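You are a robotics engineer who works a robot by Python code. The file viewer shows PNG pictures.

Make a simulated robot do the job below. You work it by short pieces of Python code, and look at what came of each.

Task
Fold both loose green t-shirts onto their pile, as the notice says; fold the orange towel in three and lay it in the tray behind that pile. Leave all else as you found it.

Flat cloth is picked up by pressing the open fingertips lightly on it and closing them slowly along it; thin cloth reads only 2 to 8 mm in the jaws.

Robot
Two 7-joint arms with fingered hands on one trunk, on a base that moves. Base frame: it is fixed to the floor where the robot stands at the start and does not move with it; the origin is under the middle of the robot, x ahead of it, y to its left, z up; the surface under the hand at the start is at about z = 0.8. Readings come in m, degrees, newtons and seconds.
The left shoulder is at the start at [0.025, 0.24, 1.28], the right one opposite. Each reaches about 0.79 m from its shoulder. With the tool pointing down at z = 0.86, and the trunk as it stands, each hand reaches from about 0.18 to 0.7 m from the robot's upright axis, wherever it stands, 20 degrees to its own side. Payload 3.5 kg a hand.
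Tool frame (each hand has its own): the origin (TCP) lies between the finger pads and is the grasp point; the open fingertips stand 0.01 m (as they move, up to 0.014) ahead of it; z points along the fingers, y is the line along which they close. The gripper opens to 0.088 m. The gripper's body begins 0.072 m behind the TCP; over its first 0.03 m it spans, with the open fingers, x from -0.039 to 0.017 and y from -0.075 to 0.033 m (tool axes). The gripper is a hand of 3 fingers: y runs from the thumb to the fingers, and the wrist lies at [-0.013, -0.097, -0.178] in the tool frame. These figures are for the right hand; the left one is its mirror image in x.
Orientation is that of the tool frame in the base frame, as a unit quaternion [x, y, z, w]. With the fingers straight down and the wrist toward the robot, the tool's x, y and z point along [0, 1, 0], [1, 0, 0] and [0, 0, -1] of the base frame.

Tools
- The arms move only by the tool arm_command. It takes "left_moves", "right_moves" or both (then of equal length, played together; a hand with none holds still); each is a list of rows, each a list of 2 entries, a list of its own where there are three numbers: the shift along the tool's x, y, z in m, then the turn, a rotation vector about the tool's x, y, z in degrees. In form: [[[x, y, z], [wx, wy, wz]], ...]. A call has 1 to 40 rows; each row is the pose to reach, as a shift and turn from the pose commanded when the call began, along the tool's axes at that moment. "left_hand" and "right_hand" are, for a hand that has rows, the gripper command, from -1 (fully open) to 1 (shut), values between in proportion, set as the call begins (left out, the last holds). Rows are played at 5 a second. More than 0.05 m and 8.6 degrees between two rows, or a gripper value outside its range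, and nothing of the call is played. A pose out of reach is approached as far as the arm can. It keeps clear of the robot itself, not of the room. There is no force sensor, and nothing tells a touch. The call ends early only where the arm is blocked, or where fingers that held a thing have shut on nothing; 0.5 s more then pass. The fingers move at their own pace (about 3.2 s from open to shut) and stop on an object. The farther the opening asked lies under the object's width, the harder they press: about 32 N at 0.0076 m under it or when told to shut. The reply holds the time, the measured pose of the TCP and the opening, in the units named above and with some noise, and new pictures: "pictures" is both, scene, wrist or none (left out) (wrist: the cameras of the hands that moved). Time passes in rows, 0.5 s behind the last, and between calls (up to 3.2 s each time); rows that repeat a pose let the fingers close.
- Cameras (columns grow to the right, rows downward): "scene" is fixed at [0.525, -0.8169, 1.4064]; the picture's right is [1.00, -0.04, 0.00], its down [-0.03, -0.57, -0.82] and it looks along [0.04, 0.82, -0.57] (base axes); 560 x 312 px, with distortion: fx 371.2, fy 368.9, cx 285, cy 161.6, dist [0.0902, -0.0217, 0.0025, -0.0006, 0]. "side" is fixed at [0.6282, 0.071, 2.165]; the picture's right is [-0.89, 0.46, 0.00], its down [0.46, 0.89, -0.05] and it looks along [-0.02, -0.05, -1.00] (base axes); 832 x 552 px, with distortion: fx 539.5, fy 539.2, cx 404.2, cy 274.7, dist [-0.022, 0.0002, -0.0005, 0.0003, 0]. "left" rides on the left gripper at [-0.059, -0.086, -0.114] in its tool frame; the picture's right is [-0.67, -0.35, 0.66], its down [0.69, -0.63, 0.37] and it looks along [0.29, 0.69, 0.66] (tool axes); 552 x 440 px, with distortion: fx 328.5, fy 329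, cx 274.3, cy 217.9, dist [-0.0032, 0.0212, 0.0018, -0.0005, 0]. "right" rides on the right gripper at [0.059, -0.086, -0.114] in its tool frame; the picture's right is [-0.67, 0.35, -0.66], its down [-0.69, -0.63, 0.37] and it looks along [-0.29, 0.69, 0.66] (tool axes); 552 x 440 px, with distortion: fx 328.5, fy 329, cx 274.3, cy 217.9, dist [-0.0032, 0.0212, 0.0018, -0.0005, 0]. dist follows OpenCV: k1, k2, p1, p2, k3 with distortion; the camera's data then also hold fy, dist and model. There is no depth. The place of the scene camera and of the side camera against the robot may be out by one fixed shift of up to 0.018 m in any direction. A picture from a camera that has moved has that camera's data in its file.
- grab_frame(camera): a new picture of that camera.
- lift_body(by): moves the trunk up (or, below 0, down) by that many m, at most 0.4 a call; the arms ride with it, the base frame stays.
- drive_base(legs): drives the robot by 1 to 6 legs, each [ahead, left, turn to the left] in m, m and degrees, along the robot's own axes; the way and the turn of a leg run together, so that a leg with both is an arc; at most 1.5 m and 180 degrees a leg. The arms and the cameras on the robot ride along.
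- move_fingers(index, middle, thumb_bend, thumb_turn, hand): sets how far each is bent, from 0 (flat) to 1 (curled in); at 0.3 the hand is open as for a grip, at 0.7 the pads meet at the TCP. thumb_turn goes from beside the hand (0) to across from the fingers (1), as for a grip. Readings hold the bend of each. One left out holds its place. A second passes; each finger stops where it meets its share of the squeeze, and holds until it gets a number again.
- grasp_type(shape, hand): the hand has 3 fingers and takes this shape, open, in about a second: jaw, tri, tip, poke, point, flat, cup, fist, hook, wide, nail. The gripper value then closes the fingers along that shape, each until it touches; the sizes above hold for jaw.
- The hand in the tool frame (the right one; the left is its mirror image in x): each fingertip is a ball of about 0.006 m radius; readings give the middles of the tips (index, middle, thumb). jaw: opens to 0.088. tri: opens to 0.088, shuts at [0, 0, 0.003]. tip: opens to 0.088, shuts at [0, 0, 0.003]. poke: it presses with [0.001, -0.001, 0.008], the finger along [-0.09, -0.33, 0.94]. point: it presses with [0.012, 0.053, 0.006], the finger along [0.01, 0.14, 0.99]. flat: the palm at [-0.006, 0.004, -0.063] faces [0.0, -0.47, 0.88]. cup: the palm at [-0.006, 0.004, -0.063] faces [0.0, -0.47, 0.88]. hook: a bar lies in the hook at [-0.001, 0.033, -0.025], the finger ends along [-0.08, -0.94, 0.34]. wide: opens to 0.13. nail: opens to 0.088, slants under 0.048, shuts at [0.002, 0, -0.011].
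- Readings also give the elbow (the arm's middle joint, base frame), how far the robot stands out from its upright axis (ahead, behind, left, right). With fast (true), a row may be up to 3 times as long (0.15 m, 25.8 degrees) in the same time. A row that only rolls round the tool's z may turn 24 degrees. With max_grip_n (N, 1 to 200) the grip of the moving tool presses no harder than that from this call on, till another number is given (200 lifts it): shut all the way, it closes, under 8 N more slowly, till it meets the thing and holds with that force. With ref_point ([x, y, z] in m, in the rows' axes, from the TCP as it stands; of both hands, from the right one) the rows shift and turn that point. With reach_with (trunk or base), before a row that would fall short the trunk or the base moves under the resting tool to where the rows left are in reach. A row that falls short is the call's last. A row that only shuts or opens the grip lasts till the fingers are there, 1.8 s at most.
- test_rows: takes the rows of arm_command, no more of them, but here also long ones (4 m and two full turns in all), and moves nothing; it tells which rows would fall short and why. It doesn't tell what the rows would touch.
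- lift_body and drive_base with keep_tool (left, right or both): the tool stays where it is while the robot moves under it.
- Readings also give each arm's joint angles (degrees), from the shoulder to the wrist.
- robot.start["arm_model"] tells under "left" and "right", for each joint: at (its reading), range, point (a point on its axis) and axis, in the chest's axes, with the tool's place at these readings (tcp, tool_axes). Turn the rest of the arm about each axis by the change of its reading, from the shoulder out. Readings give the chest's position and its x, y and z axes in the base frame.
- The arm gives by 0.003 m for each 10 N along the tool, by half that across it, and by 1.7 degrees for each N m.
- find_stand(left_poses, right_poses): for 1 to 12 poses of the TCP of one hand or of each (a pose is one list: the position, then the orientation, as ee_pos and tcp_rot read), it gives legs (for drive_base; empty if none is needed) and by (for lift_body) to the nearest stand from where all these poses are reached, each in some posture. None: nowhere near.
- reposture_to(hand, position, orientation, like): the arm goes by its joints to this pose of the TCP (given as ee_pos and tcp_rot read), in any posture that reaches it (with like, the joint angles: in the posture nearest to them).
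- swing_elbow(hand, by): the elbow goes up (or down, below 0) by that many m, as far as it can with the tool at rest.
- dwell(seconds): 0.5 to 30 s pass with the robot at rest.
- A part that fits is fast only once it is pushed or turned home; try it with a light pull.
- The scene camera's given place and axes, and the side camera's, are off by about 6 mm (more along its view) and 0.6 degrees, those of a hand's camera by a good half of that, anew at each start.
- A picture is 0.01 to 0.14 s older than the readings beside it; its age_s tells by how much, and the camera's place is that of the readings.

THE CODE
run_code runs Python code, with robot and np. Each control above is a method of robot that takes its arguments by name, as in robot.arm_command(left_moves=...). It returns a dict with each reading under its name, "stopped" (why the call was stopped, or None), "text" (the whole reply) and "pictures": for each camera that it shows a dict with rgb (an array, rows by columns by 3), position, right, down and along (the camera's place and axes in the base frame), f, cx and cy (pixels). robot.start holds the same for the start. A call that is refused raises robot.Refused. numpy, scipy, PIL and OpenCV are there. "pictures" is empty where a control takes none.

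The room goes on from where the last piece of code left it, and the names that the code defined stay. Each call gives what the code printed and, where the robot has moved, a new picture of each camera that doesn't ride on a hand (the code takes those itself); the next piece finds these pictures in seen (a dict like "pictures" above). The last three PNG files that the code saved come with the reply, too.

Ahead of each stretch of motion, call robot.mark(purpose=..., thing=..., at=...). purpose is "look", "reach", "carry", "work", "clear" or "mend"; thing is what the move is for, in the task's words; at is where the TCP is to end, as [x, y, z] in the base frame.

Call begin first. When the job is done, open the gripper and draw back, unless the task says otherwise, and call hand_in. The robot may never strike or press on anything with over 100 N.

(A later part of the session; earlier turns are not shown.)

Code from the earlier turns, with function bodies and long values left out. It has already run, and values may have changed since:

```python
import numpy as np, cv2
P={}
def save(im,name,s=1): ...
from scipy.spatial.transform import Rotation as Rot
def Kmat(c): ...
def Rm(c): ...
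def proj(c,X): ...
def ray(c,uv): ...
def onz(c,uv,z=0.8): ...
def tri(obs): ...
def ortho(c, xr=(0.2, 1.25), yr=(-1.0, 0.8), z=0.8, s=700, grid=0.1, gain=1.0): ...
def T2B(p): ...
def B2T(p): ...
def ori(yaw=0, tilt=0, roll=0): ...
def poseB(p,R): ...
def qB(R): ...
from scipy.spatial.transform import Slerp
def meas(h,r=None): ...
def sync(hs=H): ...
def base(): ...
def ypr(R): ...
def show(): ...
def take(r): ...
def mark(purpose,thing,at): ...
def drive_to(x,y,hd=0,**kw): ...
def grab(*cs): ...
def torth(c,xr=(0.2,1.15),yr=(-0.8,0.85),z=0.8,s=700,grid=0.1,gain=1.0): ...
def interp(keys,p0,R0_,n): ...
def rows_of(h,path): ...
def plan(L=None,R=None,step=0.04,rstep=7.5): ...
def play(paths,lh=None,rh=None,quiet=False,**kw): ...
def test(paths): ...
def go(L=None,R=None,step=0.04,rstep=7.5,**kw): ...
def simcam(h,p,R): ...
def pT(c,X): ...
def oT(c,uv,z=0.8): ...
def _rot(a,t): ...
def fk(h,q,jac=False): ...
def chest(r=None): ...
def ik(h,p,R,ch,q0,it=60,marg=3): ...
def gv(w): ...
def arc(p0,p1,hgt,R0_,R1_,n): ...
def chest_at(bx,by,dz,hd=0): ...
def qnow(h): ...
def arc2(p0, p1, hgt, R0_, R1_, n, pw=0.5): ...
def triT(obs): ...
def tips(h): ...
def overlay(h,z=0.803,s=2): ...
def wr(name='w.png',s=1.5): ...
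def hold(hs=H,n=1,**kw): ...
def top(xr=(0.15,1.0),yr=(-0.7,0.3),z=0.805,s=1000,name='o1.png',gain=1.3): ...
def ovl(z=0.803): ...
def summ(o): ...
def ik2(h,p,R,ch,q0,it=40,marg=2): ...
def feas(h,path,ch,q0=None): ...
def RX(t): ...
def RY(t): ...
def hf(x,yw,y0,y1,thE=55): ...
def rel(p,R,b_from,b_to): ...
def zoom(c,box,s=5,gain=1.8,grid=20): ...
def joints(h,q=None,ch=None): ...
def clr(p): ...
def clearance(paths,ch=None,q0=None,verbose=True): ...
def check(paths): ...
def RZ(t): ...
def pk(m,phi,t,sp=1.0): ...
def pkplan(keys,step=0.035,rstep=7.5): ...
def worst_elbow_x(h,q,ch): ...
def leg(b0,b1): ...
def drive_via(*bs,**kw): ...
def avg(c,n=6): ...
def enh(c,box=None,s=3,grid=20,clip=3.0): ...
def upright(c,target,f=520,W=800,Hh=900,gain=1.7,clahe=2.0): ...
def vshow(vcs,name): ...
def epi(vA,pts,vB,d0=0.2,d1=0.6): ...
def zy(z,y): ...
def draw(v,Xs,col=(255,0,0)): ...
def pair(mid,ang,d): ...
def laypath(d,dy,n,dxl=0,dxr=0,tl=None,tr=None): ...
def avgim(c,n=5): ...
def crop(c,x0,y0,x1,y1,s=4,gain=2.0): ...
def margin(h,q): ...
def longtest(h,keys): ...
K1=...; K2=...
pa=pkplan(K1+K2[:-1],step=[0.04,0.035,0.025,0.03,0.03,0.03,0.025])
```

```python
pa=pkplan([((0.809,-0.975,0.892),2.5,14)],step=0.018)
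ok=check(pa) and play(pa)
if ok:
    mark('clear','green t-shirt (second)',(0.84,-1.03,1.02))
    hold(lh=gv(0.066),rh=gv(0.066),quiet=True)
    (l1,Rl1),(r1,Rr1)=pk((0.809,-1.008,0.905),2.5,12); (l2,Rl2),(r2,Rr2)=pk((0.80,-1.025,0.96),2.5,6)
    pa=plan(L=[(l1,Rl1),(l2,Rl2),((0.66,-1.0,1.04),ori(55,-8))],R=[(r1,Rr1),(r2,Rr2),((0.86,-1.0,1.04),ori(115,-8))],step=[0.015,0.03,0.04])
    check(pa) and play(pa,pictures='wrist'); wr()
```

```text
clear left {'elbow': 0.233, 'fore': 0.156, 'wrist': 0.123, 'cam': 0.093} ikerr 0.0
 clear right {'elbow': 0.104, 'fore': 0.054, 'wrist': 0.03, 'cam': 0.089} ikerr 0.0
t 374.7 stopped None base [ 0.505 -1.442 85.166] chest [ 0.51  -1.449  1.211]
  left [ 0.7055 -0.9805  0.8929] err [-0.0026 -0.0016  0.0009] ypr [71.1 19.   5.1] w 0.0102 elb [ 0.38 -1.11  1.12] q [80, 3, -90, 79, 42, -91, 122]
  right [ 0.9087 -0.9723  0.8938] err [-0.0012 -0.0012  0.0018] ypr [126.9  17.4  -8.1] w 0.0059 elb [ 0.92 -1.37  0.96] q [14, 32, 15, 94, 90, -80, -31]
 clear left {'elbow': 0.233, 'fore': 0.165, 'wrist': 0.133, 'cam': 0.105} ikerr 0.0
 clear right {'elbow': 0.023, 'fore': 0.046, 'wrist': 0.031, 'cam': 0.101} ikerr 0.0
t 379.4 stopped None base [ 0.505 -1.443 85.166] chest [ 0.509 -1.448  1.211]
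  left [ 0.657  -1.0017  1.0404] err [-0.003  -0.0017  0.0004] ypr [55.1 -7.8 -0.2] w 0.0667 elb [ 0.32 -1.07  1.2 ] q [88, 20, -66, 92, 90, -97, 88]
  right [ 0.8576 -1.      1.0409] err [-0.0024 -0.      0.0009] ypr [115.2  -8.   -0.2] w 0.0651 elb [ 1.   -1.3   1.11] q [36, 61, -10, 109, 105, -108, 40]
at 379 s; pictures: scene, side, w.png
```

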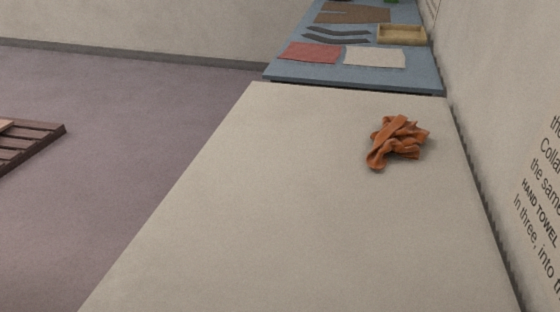

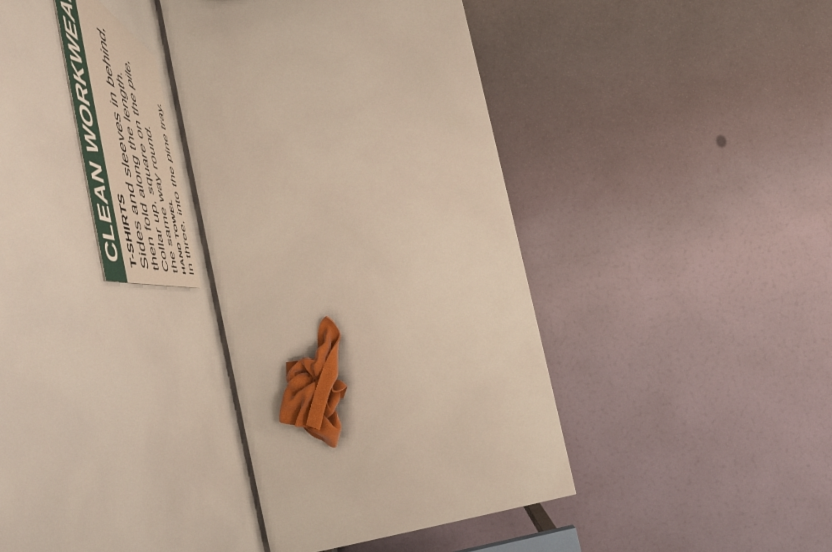

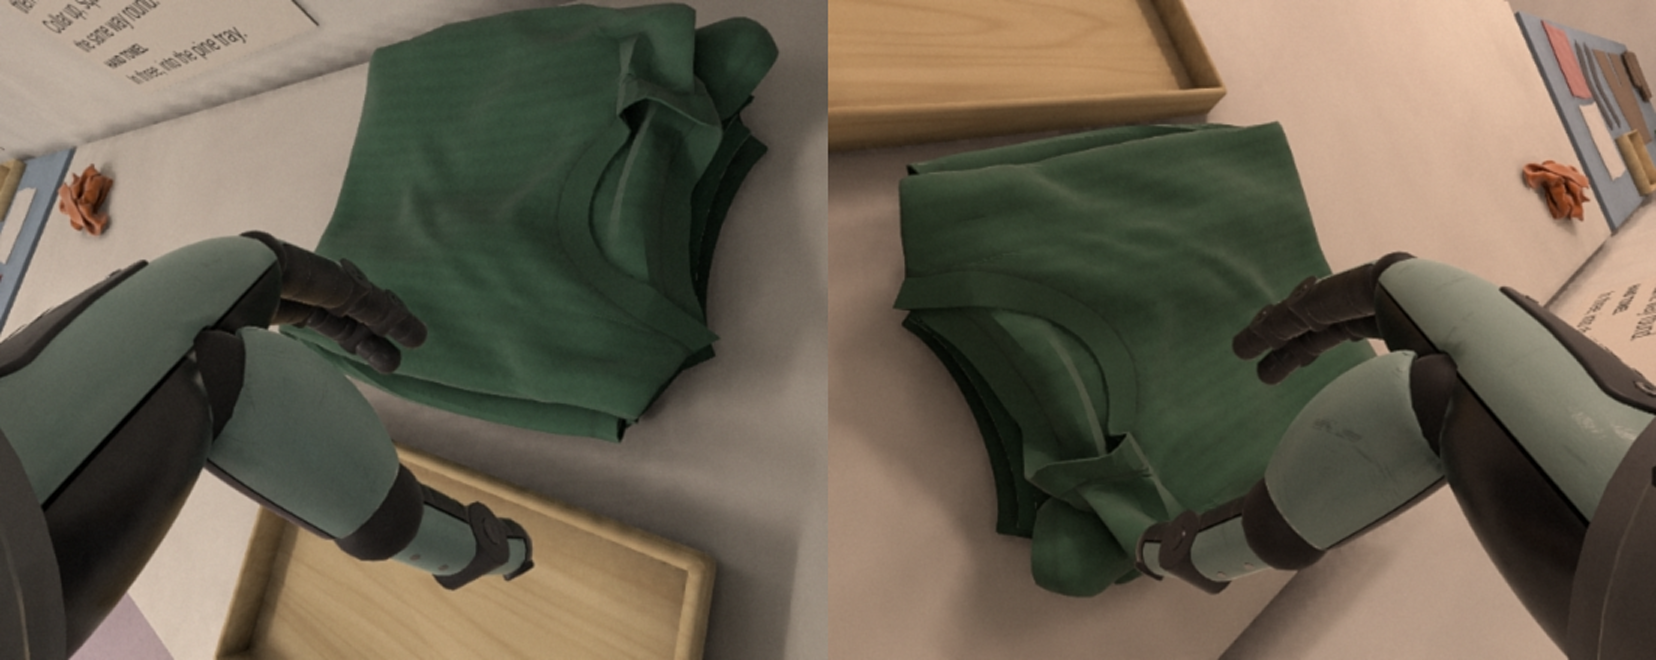

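```python
avgim('left',4);avgim('right',4)
PL2=dict(P['left']);PR2=dict(P['right'])
def LR(a,b): return triT([(PL2,(a[0]/1.5,a[1]/1.5)),(PR2,((b[0]-828)/1.5,b[1]/1.5))])
for n,a,b in[('collar tip L',(718,337),(894,308)),('shoulder L',(637,420),(900,180)),('hem L',(620,440),(908,166)),('collar kink',(620,112),(1110,440)),('roll tip',(778,52),(1045,590)),('pile collar tip R',(766,148),(998,532))]:
    X,res=LR(a,b); print(n,X,np.round(res,1).ravel())
for z in(0.90,0.915):
    print(z,'fold R',oT(PL2,(372/1.5,48/1.5),z).round(3),'fold L',oT(PR2,((1278-828)/1.5,123/1.5),z).round(3))
a=torth(PL2,xr=(0.58,1.05),yr=(-1.1,-0.58),z=0.905,s=1500,gain=1.8);b=torth(PR2,xr=(0.58,1.05),yr=(-1.1,-0.58),z=0.905,s=1500,gain=2.0)
save(np.hstack([a,b]),'o1.png')
save(np.hstack([crop('left',300,0,552,320,3,2.6),crop('right',0,110,252,430,3,3.0)]),'o2.png')
```

```text
collar tip L [ 0.7442 -1.0353  0.843 ] [-3.9 -0.8 -4.1  1.2]
shoulder L [ 0.6838 -1.0118  0.8708] [-3.8 -1.1 -4.1  0.9]
hem L [ 0.6708 -1.0025  0.8606] [-4.1 -1.3 -4.5  0.9]
collar kink [ 0.8624 -0.9706  0.8952] [ 3.2  0.2  3.  -1.7]
roll tip [ 0.9224 -1.0294  0.8525] [-5.5  0.3 -4.9  3.1]
pile collar tip R [ 0.8887 -1.0289  0.8032] [-3.7 -0.  -3.4  1.9]
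0.9 fold R [ 0.966 -0.703  0.9  ] fold L [ 0.682 -0.707  0.9  ]
0.915 fold R [ 0.949 -0.725  0.915] fold L [ 0.691 -0.729  0.915]
at 379 s; pictures: o1.png, o2.png
```

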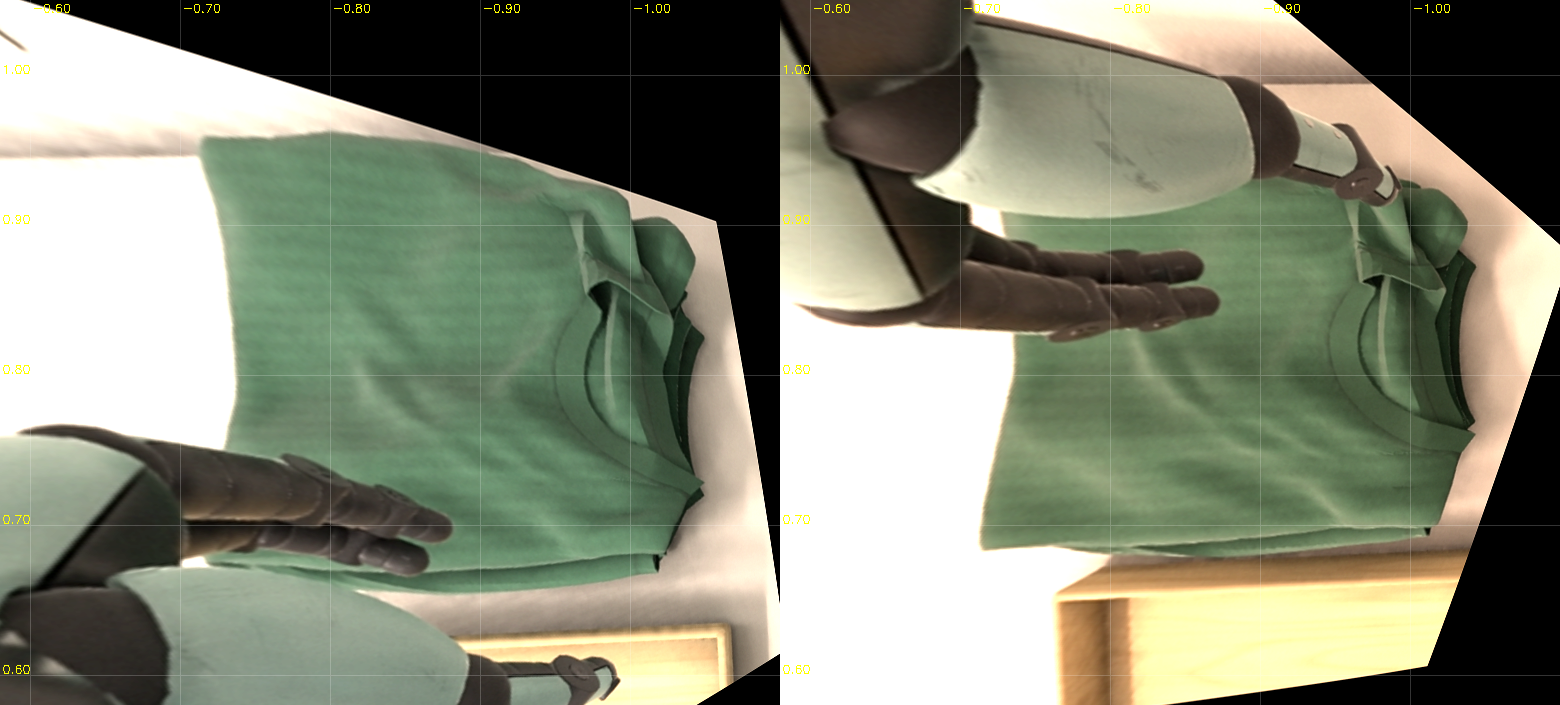

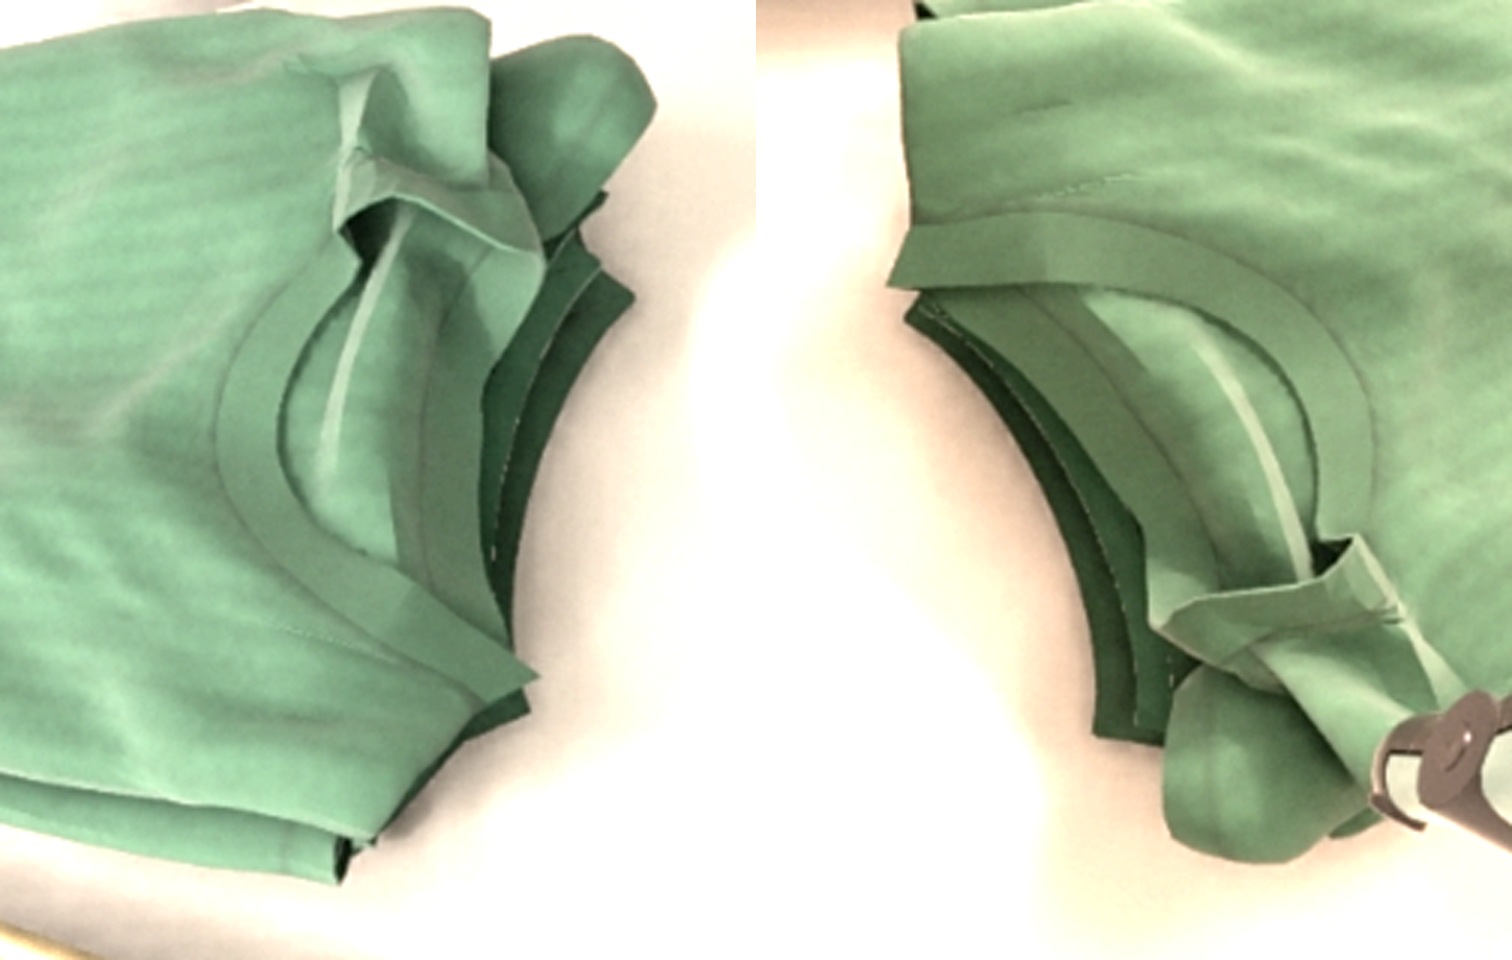

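```python
a=torth(PL2,xr=(0.33,0.68),yr=(-1.1,-0.63),z=0.83,s=1700,gain=1.3,grid=0.05);b=torth(PR2,xr=(0.33,0.68),yr=(-1.1,-0.63),z=0.83,s=1700,gain=1.3,grid=0.05)
save(np.hstack([a,b]),'o1.png')
avgim('side',6);avgim('scene',6)
save(torth(P['side'],xr=(0.7,1.0),yr=(0.18,0.6),z=0.815,s=3000,gain=1.4,grid=0.05),'o2.png')
save(crop('scene',355,100,440,180,11,1.6),'o3.png')
```

```text
at 379 s; pictures: o1.png, o2.png, o3.png
```

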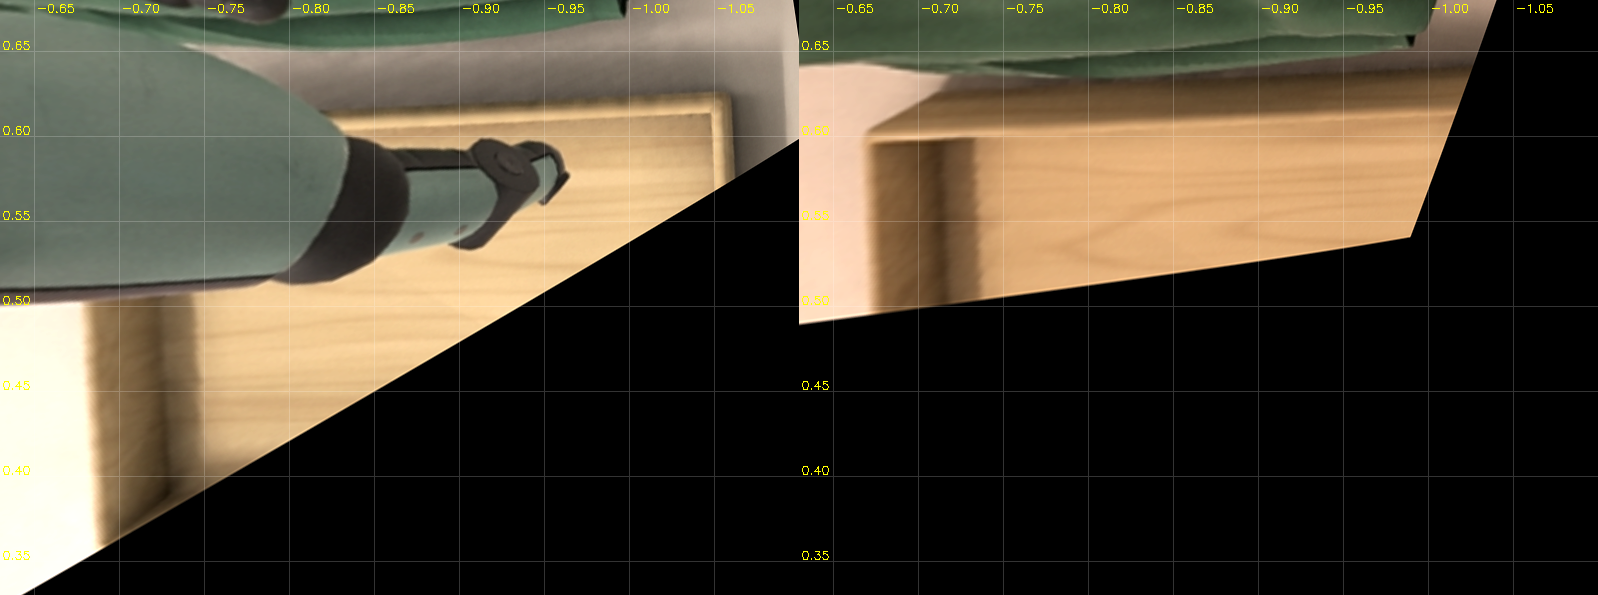

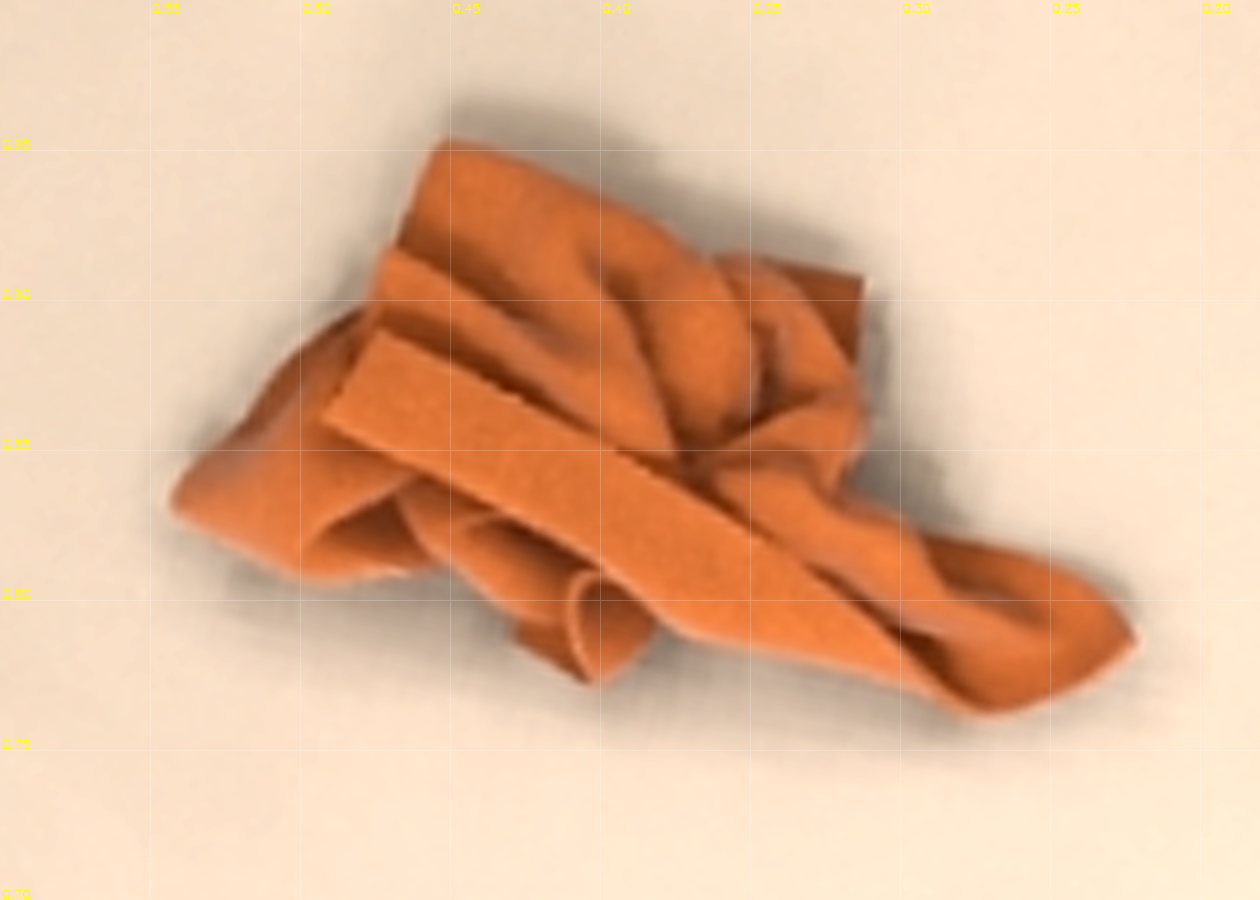

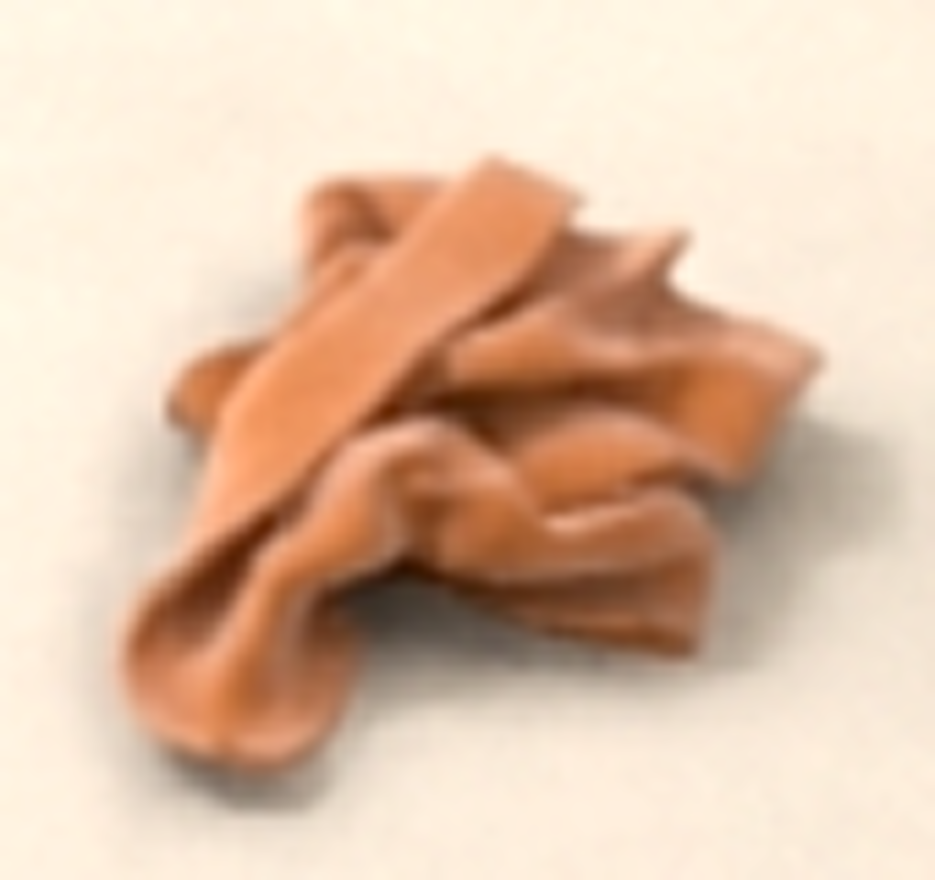

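```python
uvs=pT(P['side'],np.array([0.785,0.222,0.815])); print(uvs)
print(triT([(P['side'],uvs),(P['scene'],(355+232/11-0.5,100+748/11-0.5))]))
uv2=pT(P['side'],np.array([0.89,0.473,0.815])); print(triT([(P['side'],uv2),(P['scene'],(355+582/11-0.5,100+200/11-0.5))]))
uv2=pT(P['side'],np.array([0.86,0.492,0.815])); print(triT([(P['side'],uv2),(P['scene'],(355+490/11-0.5,100+157/11-0.5))]))
for b in[(0.075,0.30,15),(0.075,0.35,15),(0.10,0.33,0),(0.065,0.32,22)]:
    ch=chest_at(b[0],b[1],-0.07,b[2]); s=''
    for yw,tl in[(30,20),(45,25),(55,30)]:
        O=ori(yw,tl);g=np.array([0.785,0.235,0.826])
        o=feas('right',[(g-0.08*O[:,2],O),(g,O)],ch); s+=' | '+summ(o)
    print(b,s)
```

```text
[326.3417 315.8574]
(array([0.784 , 0.2218, 0.8082]), [array([ 0.8, -0.2]), array([ 0.7, -0. ])])
(array([0.876, 0.467, 0.848]), [array([ 2.6, -0.6]), array([ 2.1, -0.2])])
(array([0.8487, 0.4852, 0.8496]), [array([ 1.8, -0.4]), array([ 1.4, -0.1])])
(0.075, 0.3, 15)  |  78  57 |  71  46 |  61  27
(0.075, 0.35, 15)  |  79  58 |  70  46 |  58  25
(0.1, 0.33, 0)  |  67  39 |  58 x01 |  43 x29
(0.065, 0.32, 22)  |  84  64 |  75  54 |  65  39
at 379 s; pictures: none, as the robot has not moved
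```

```python
mark('reach','orange towel',(0.785,0.23,0.83))
r=drive_via((0.08,-1.455,88),(-0.07,-1.44,50),(-0.10,-1.05,22),(-0.06,-0.05,18)); print(r['stopped']); show()
r=drive_to(0.068,0.32,18); print(r['stopped']); show()
O=ori(35,10); g=np.array([0.785,0.228,0.826])
pa=plan(R=[((0.715,0.185,0.915),O)],L=[((0.44,0.56,1.04),ori(-10,10))])
check(pa) and play(pa,rh=gv(0.035),lh=gv(0.045),pictures='wrist')
avgim('right',3); wr()
```

```text
None
t 390.5 stopped None base [-0.052 -0.046 17.966] chest [-0.058 -0.042  1.211]
  left [ 0.4105 -0.0041  1.0406] err [0. 0. 0.] ypr [-12.   -7.9  -0.1] w 0.0667 elb [0.21 0.28 1.2 ] q [89, 20, -66, 91, 90, -97, 88]
  right [ 0.4898 -0.189   1.0412] err [0. 0. 0.] ypr [48.1 -8.  -0.3] w 0.0651 elb [ 0.27 -0.44  1.11] q [36, 61, -9, 109, 106, -108, 40]
None
t 393.5 stopped None base [ 0.064  0.324 18.466] chest [0.062 0.32  1.211]
  left [0.5307 0.3616 1.0405] err [0. 0. 0.] ypr [-11.6  -7.9   0. ] w 0.0667 elb [0.33 0.64 1.2 ] q [88, 20, -66, 91, 90, -97, 88]
  right [0.6112 0.1773 1.0409] err [0. 0. 0.] ypr [48.5 -8.  -0.1] w 0.0651 elb [ 0.4  -0.08  1.11] q [36, 61, -9, 109, 106, -108, 40]
 clear left {'elbow': 0.324, 'fore': 0.329, 'wrist': 0.346, 'cam': 0.312} ikerr 0.0
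 clear right {'elbow': 0.153, 'fore': 0.172, 'wrist': 0.221, 'cam': 0.187} ikerr 0.0
t 395.7 stopped None base [ 0.064  0.324 18.466] chest [0.061 0.321 1.211]
  left [0.4392 0.5603 1.04  ] err [-0.0008  0.0003 -0.    ] ypr [-10.1   9.9   0.1] w 0.0446 elb [0.16 0.84 1.18] q [64, 64, -56, 135, 68, -80, 83]
  right [0.7144 0.185  0.9154] err [-0.0006 -0.      0.0004] ypr [35.1 10.  -0. ] w 0.036 elb [ 0.36 -0.02  1.  ] q [26, 39, -3, 90, 66, -73, 14]
at 396 s; pictures: scene, side, w.png
```

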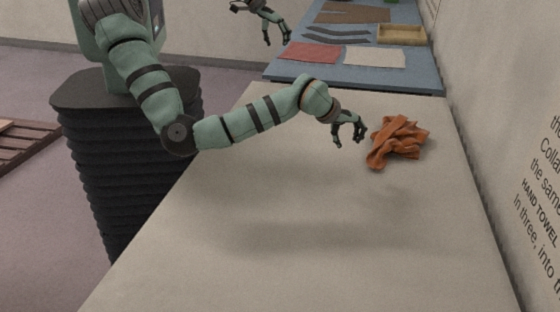

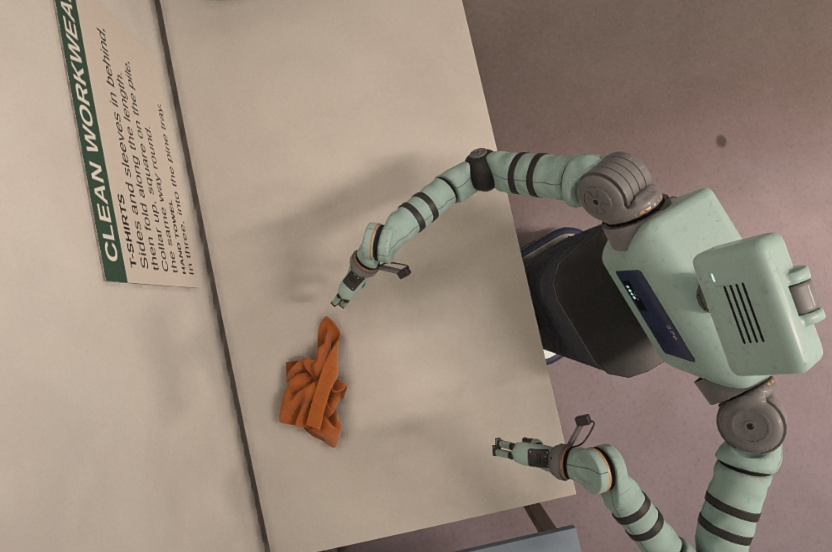

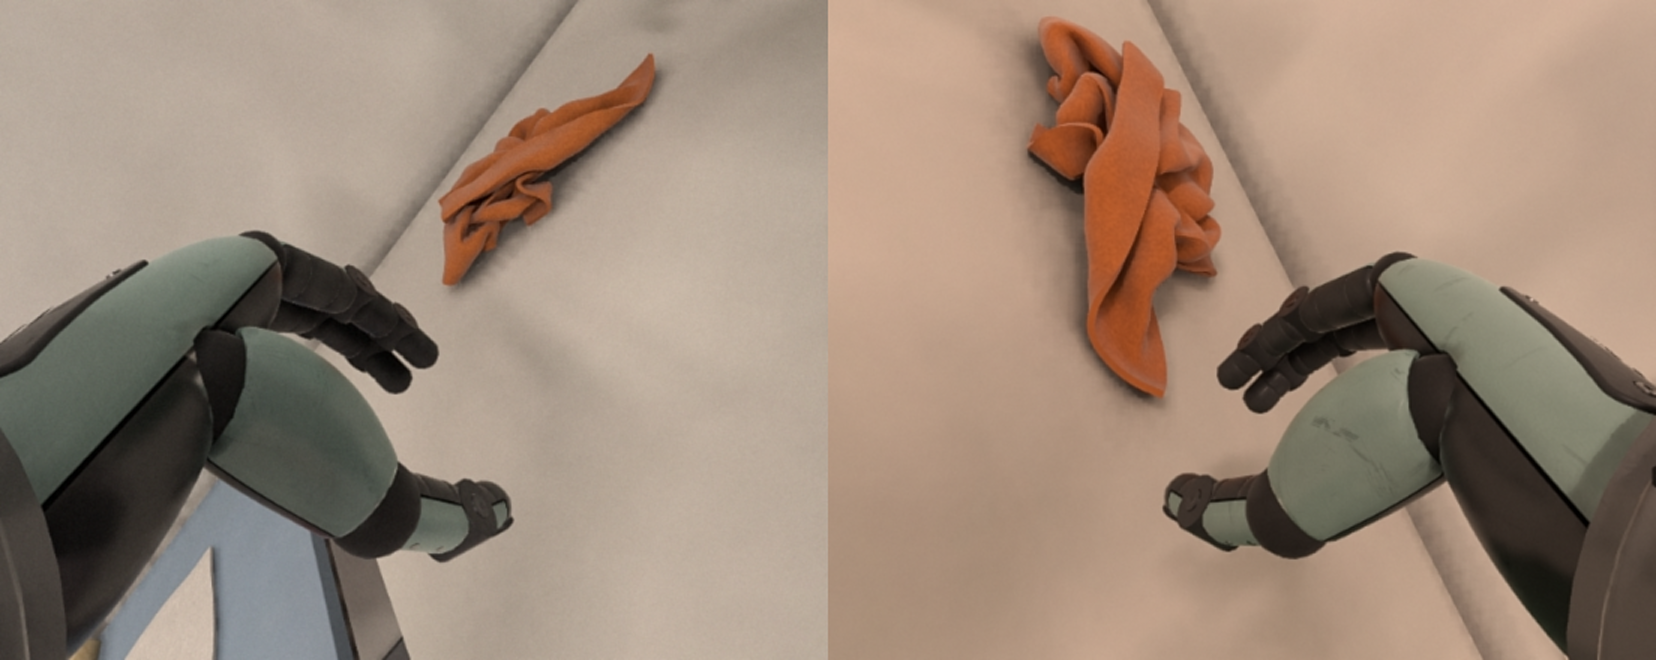

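```python
avgim('left',3);avgim('side',3)
tipR=((1165-828)/1.5-0.2,397/1.5-0.2); tipL=(652/1.5,54/1.5)
print(triT([(P['right'],tipR),(P['side'],uvs)]))
print(triT([(P['right'],tipR),(P['left'],tipL),(P['side'],uvs)]))
print(triT([(P['right'],tipR),(P['left'],tipL),(P['side'],uvs),(P['scene'],(375.6,167.5))]))
v1=upright(P['right'],(0.82,0.33,0.82),f=1300,W=1000,Hh=700,gain=1.2,clahe=1.5)
v2=upright(P['left'],(0.82,0.38,0.82),f=2000,W=1000,Hh=700,gain=1.2,clahe=1.5)
save(v1['rgb'],'o1.png');save(v2['rgb'],'o2.png')
```

```text
(array([0.7838, 0.2192, 0.828 ]), [array([-2.1, -3. ]), array([-0.5, -1.1])])
(array([0.7857, 0.2201, 0.8237]), [array([-4.2, -2.3]), array([ 0.2, -1.2]), array([-0.9, -0.6])])
(array([0.7862, 0.2185, 0.8186]), [array([-6.9,  1.9]), array([2.2, 0.4]), array([-1. , -1.3]), array([ 2. , -2.3])])
at 396 s; pictures: o1.png, o2.png
```

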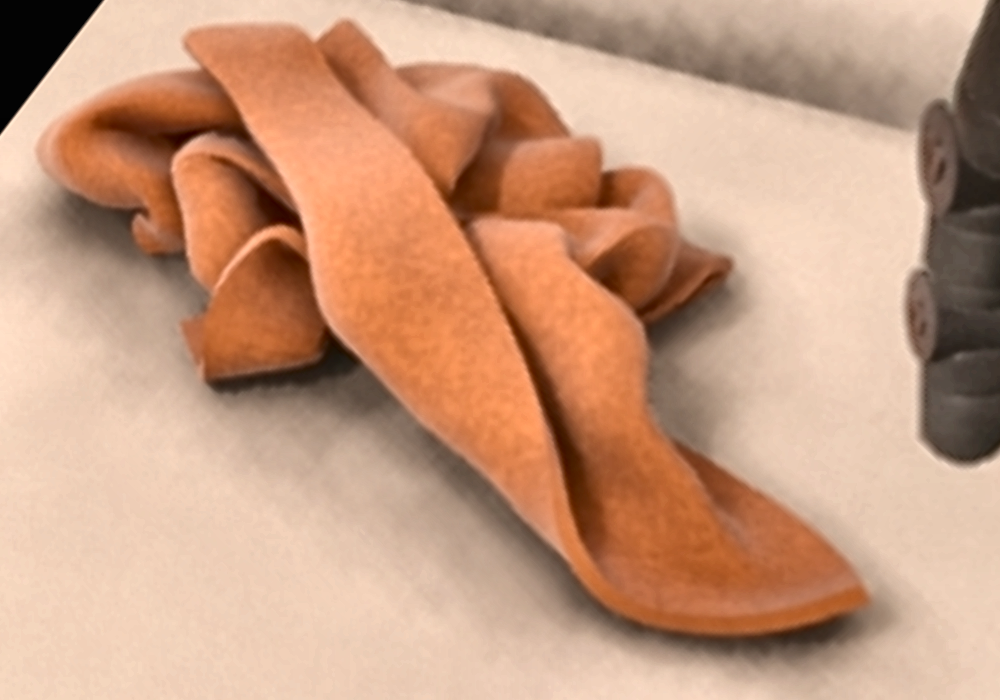

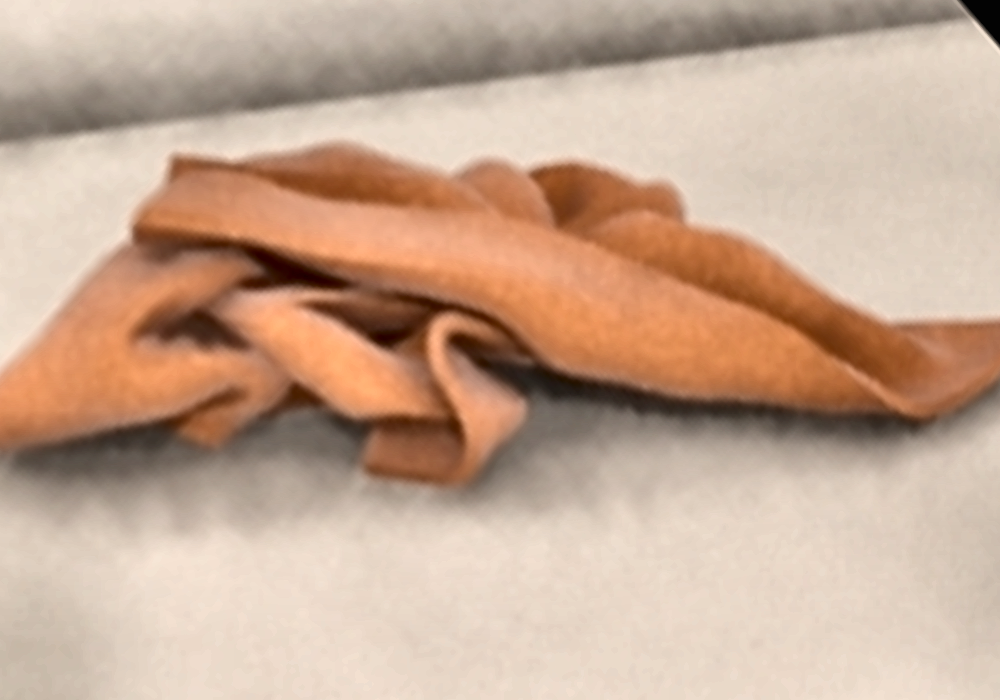

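```python
gT=np.array([0.780,0.241,0.811]); OT=ori(35,10)
pa=plan(R=[(gT+[-0.004,-0.003,0.04],OT)],step=0.03)
check(pa) and play(pa,rh=gv(0.03),pictures='wrist')
save(overlay('right',0.81,3)[300:1200,200:1300],'w.png')
```

```text
clear right {'elbow': 0.158, 'fore': 0.166, 'wrist': 0.157, 'cam': 0.123} ikerr 0.0
t 397.7 stopped None base [ 0.064  0.324 18.466] chest [0.061 0.321 1.211]
  left [0.4392 0.5604 1.0399] err [-0.0008  0.0004 -0.0001] ypr [-10.1   9.9   0.1] w 0.0446 elb [0.16 0.84 1.18] q [64, 64, -56, 135, 68, -80, 83]
  right [0.7761 0.2377 0.8508] err [ 0.0001 -0.0003 -0.0002] ypr [35.1 10.  -0.1] w 0.0307 elb [0.41 0.06 1.01] q [39, 30, -9, 61, 59, -57, -2]
at 398 s; pictures: scene, side, w.png
```

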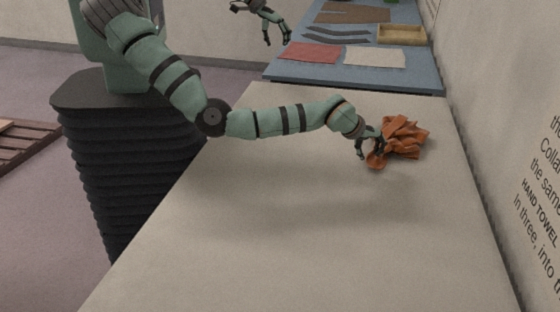

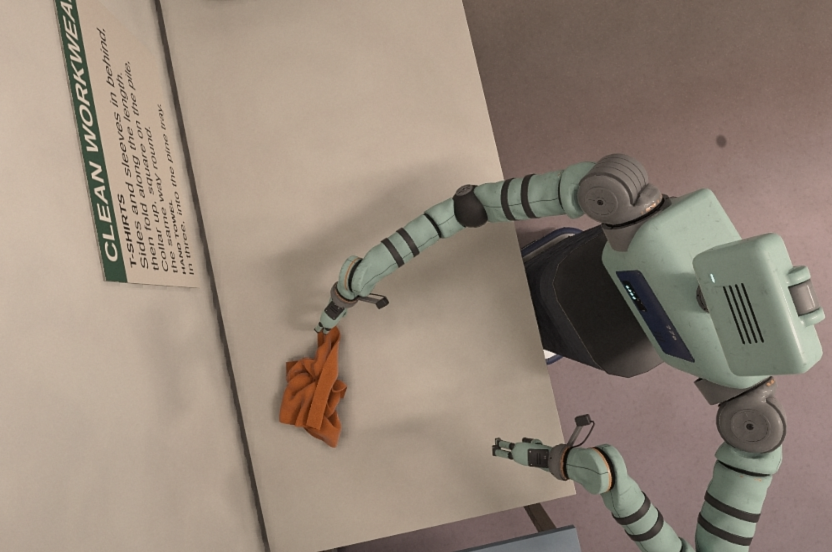

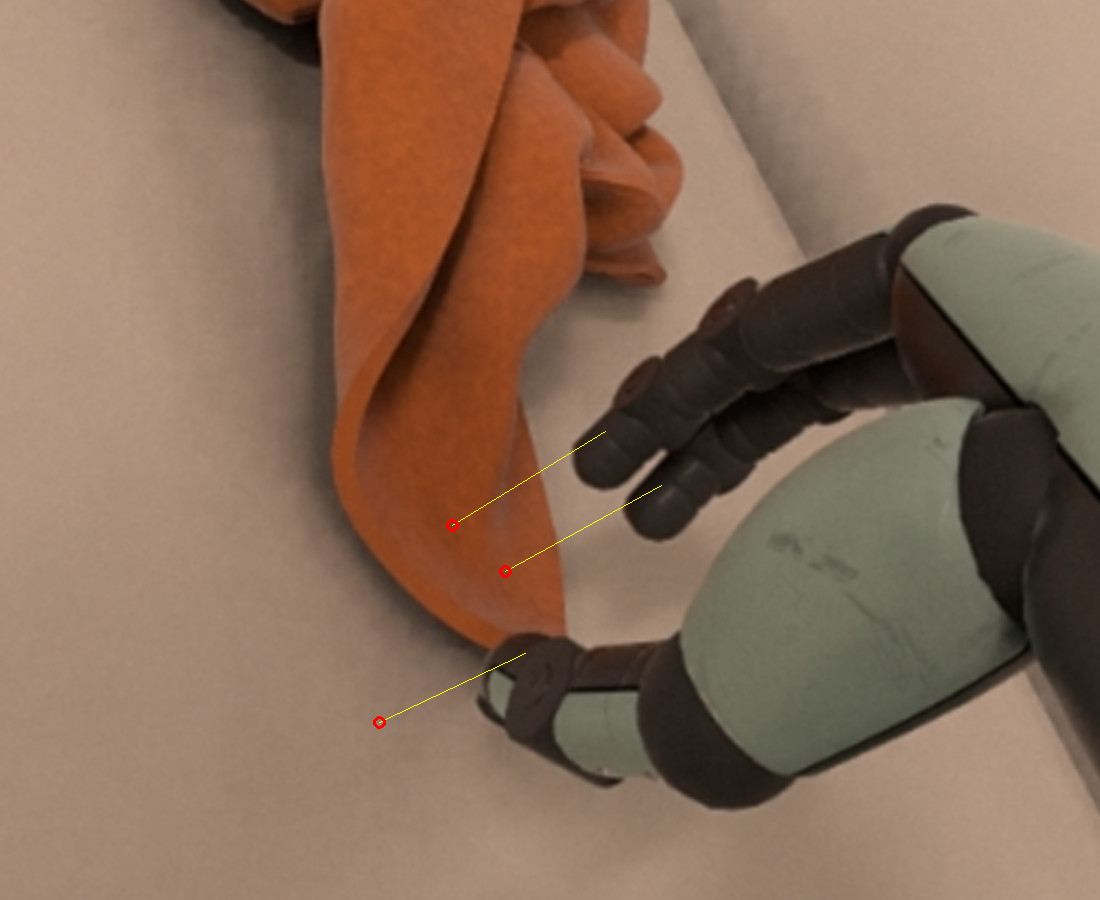

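```python
gT=np.array([0.784,0.238,0.8115])
pa=plan(R=[(gT+[0,0,0.012],OT),(gT,OT)],step=[0.015,0.006])
ok=play(pa)
hold(('right',),rh=1)
mark('work','orange towel',(0.56,0.10,1.40))
pa=plan(R=[(gT+[-0.005,0,0.04],OT)],step=0.015)
play(pa,pictures='wrist')
save(crop('right',0,0,552,440,2,1.2),'w.png')
```

```text
t 398.9 stopped None base [ 0.064  0.324 18.466] chest [0.061 0.321 1.211]
  left [0.4387 0.5605 1.0402] err [-0.0013  0.0005  0.0002] ypr [-10.1  10.    0.1] w 0.0446 elb [0.16 0.84 1.18] q [64, 64, -56, 135, 68, -80, 83]
  right [0.7841 0.2371 0.8133] err [ 0.0001 -0.0009  0.0018] ypr [34.9 10.1 -0. ] w 0.031 elb [0.41 0.07 1.02] q [42, 27, -9, 50, 61, -48, -12]
t 401.0 stopped None base [ 0.064  0.324 18.466] chest [0.061 0.321 1.211]
  left [0.4391 0.5605 1.0399] err [-0.0009  0.0005 -0.0001] ypr [-10.1   9.9   0.1] w 0.0446 elb [0.16 0.84 1.18] q [64, 64, -56, 135, 68, -80, 83]
  right [0.7843 0.2373 0.813 ] err [ 0.0003 -0.0007  0.0015] ypr [35.1 10.1 -0.1] w 0.0 elb [0.41 0.07 1.02] q [42, 27, -9, 50, 61, -48, -12]
t 402.2 stopped None base [ 0.064  0.324 18.466] chest [0.061 0.321 1.211]
  left [0.4393 0.5605 1.0399] err [-0.0007  0.0005 -0.0001] ypr [-10.1   9.9   0.1] w 0.0446 elb [0.16 0.84 1.18] q [64, 64, -56, 135, 68, -80, 83]
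  right [0.7786 0.2375 0.8522] err [-0.0004 -0.0005  0.0007] ypr [35.1 10.  -0.1] w 0.0 elb [0.41 0.06 1.02] q [40, 30, -9, 60, 60, -56, -2]
at 402 s; pictures: scene, side, w.png
```

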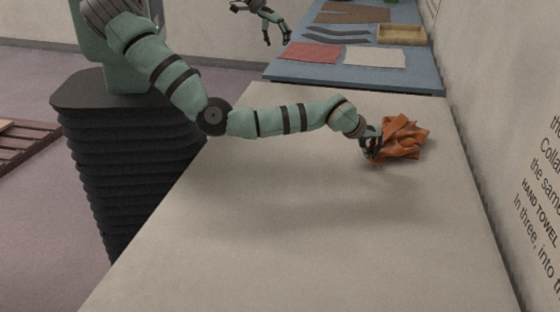

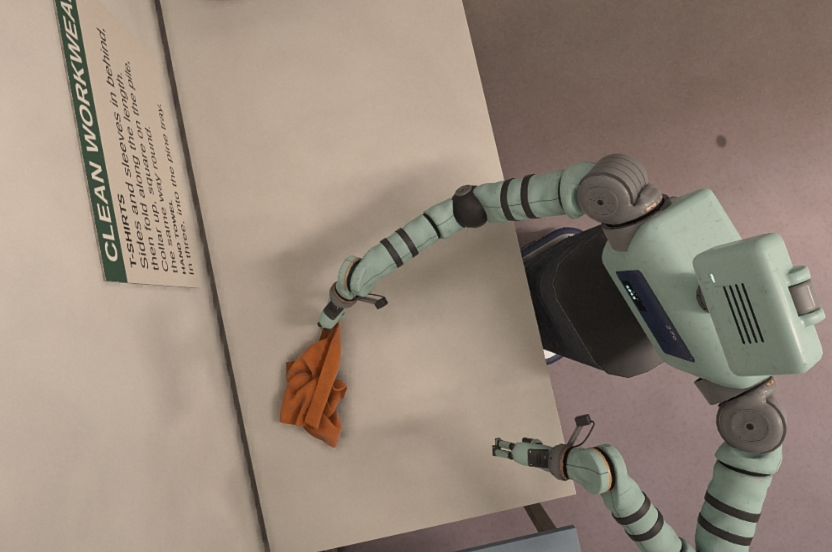

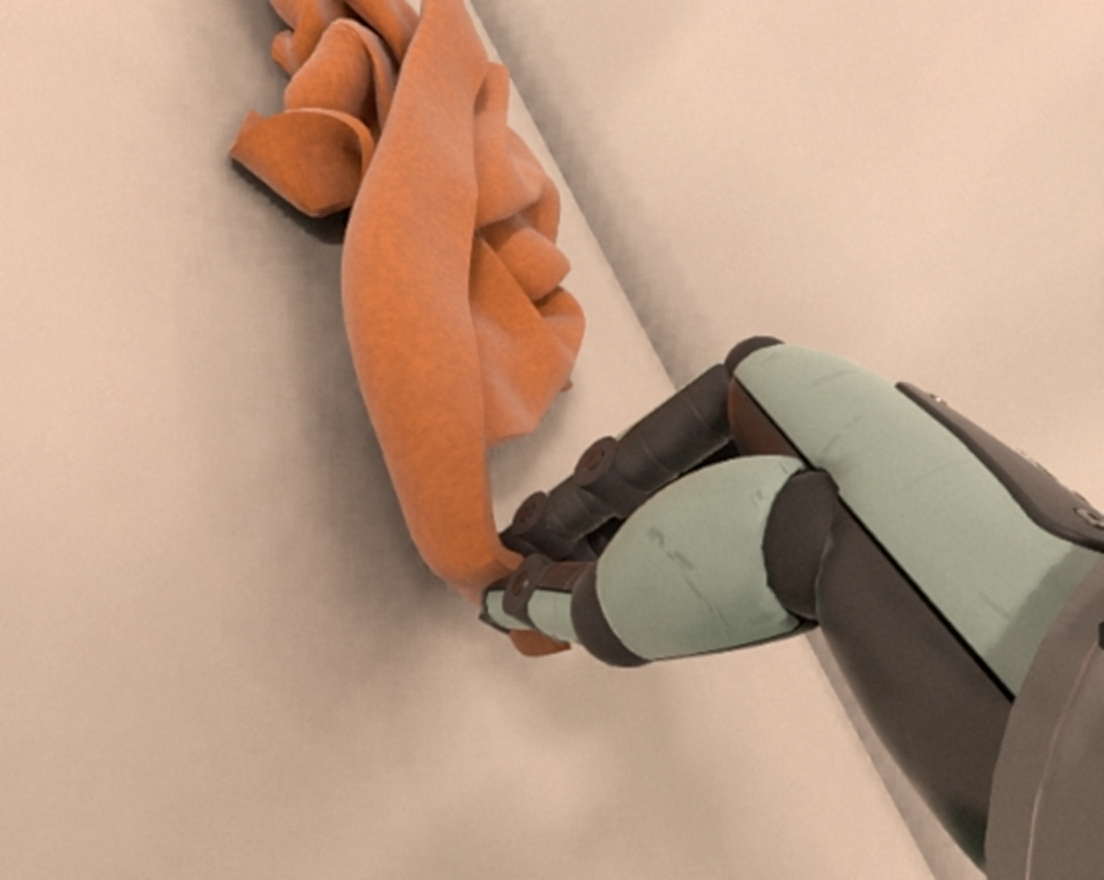

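```python
hd=base()[2]
OLh=RZ(hd)@zy((0.45,-0.85,-0.25),(0.88,0.47,0))
print(OLh.round(2))
pa=plan(R=[((0.76,0.30,1.0),ori(32,16)),((0.70,0.38,1.2),ori(28,26)),((0.59,0.42,1.42),ori(25,38))],
        L=[((0.44,0.59,1.06),ori(-10,10)),((0.45,0.62,1.09),Slerp([0,1],Rot.from_matrix([ori(-10,10),OLh]))(0.5).as_matrix()),((0.46,0.63,1.12),OLh)],step=0.04)
print(len(pa['left']),check(pa))
```

```text
[[-0.18  0.69  0.7 ]
 [ 0.17  0.72 -0.67]
 [-0.97 -0.   -0.25]]
 clear left {'elbow': 0.272, 'fore': 0.261, 'wrist': 0.3, 'cam': 0.316} ikerr 0.0
 clear right {'elbow': 0.172, 'fore': 0.177, 'wrist': 0.185, 'cam': 0.151} ikerr 0.0
18 True
at 402 s; pictures: scene, side
```

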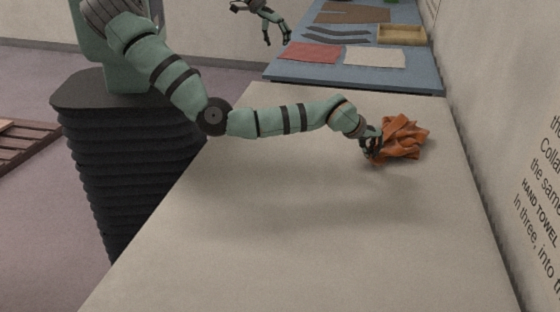

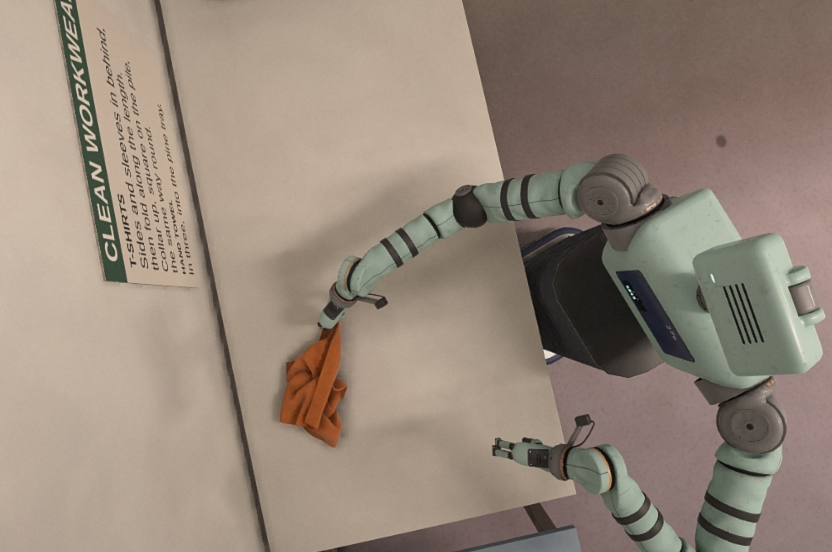

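```python
play(pa,pictures='wrist')
avgim('left',3);avgim('scene',4);avgim('side',3)
v2=upright(P['left'],(0.6,0.43,1.1),f=500,W=700,Hh=900,gain=1.2,clahe=1.5)
save(v2['rgb'],'o1.png'); save(crop('scene',220,0,400,180,5,1.5),'o2.png'); save(crop('side',330,300,560,500,4,1.4),'o3.png')
```

```text
t 407.0 stopped None base [ 0.064  0.324 18.466] chest [0.061 0.322 1.211]
  left [0.4587 0.63   1.1206] err [-0.0013 -0.      0.0006] ypr [ 46.8  -0.1 -75.2] w 0.0446 elb [0.04 0.82 1.06] q [19, 58, -15, 137, 37, -54, 139]
  right [0.588  0.4205 1.4202] err [-0.002   0.0005  0.0002] ypr [25.  37.9 -0.1] w 0.0 elb [0.47 0.24 1.23] q [91, 14, -3, 101, 63, -143, 77]
at 409 s; pictures: scene, side, o1.png, o2.png, o3.png
```

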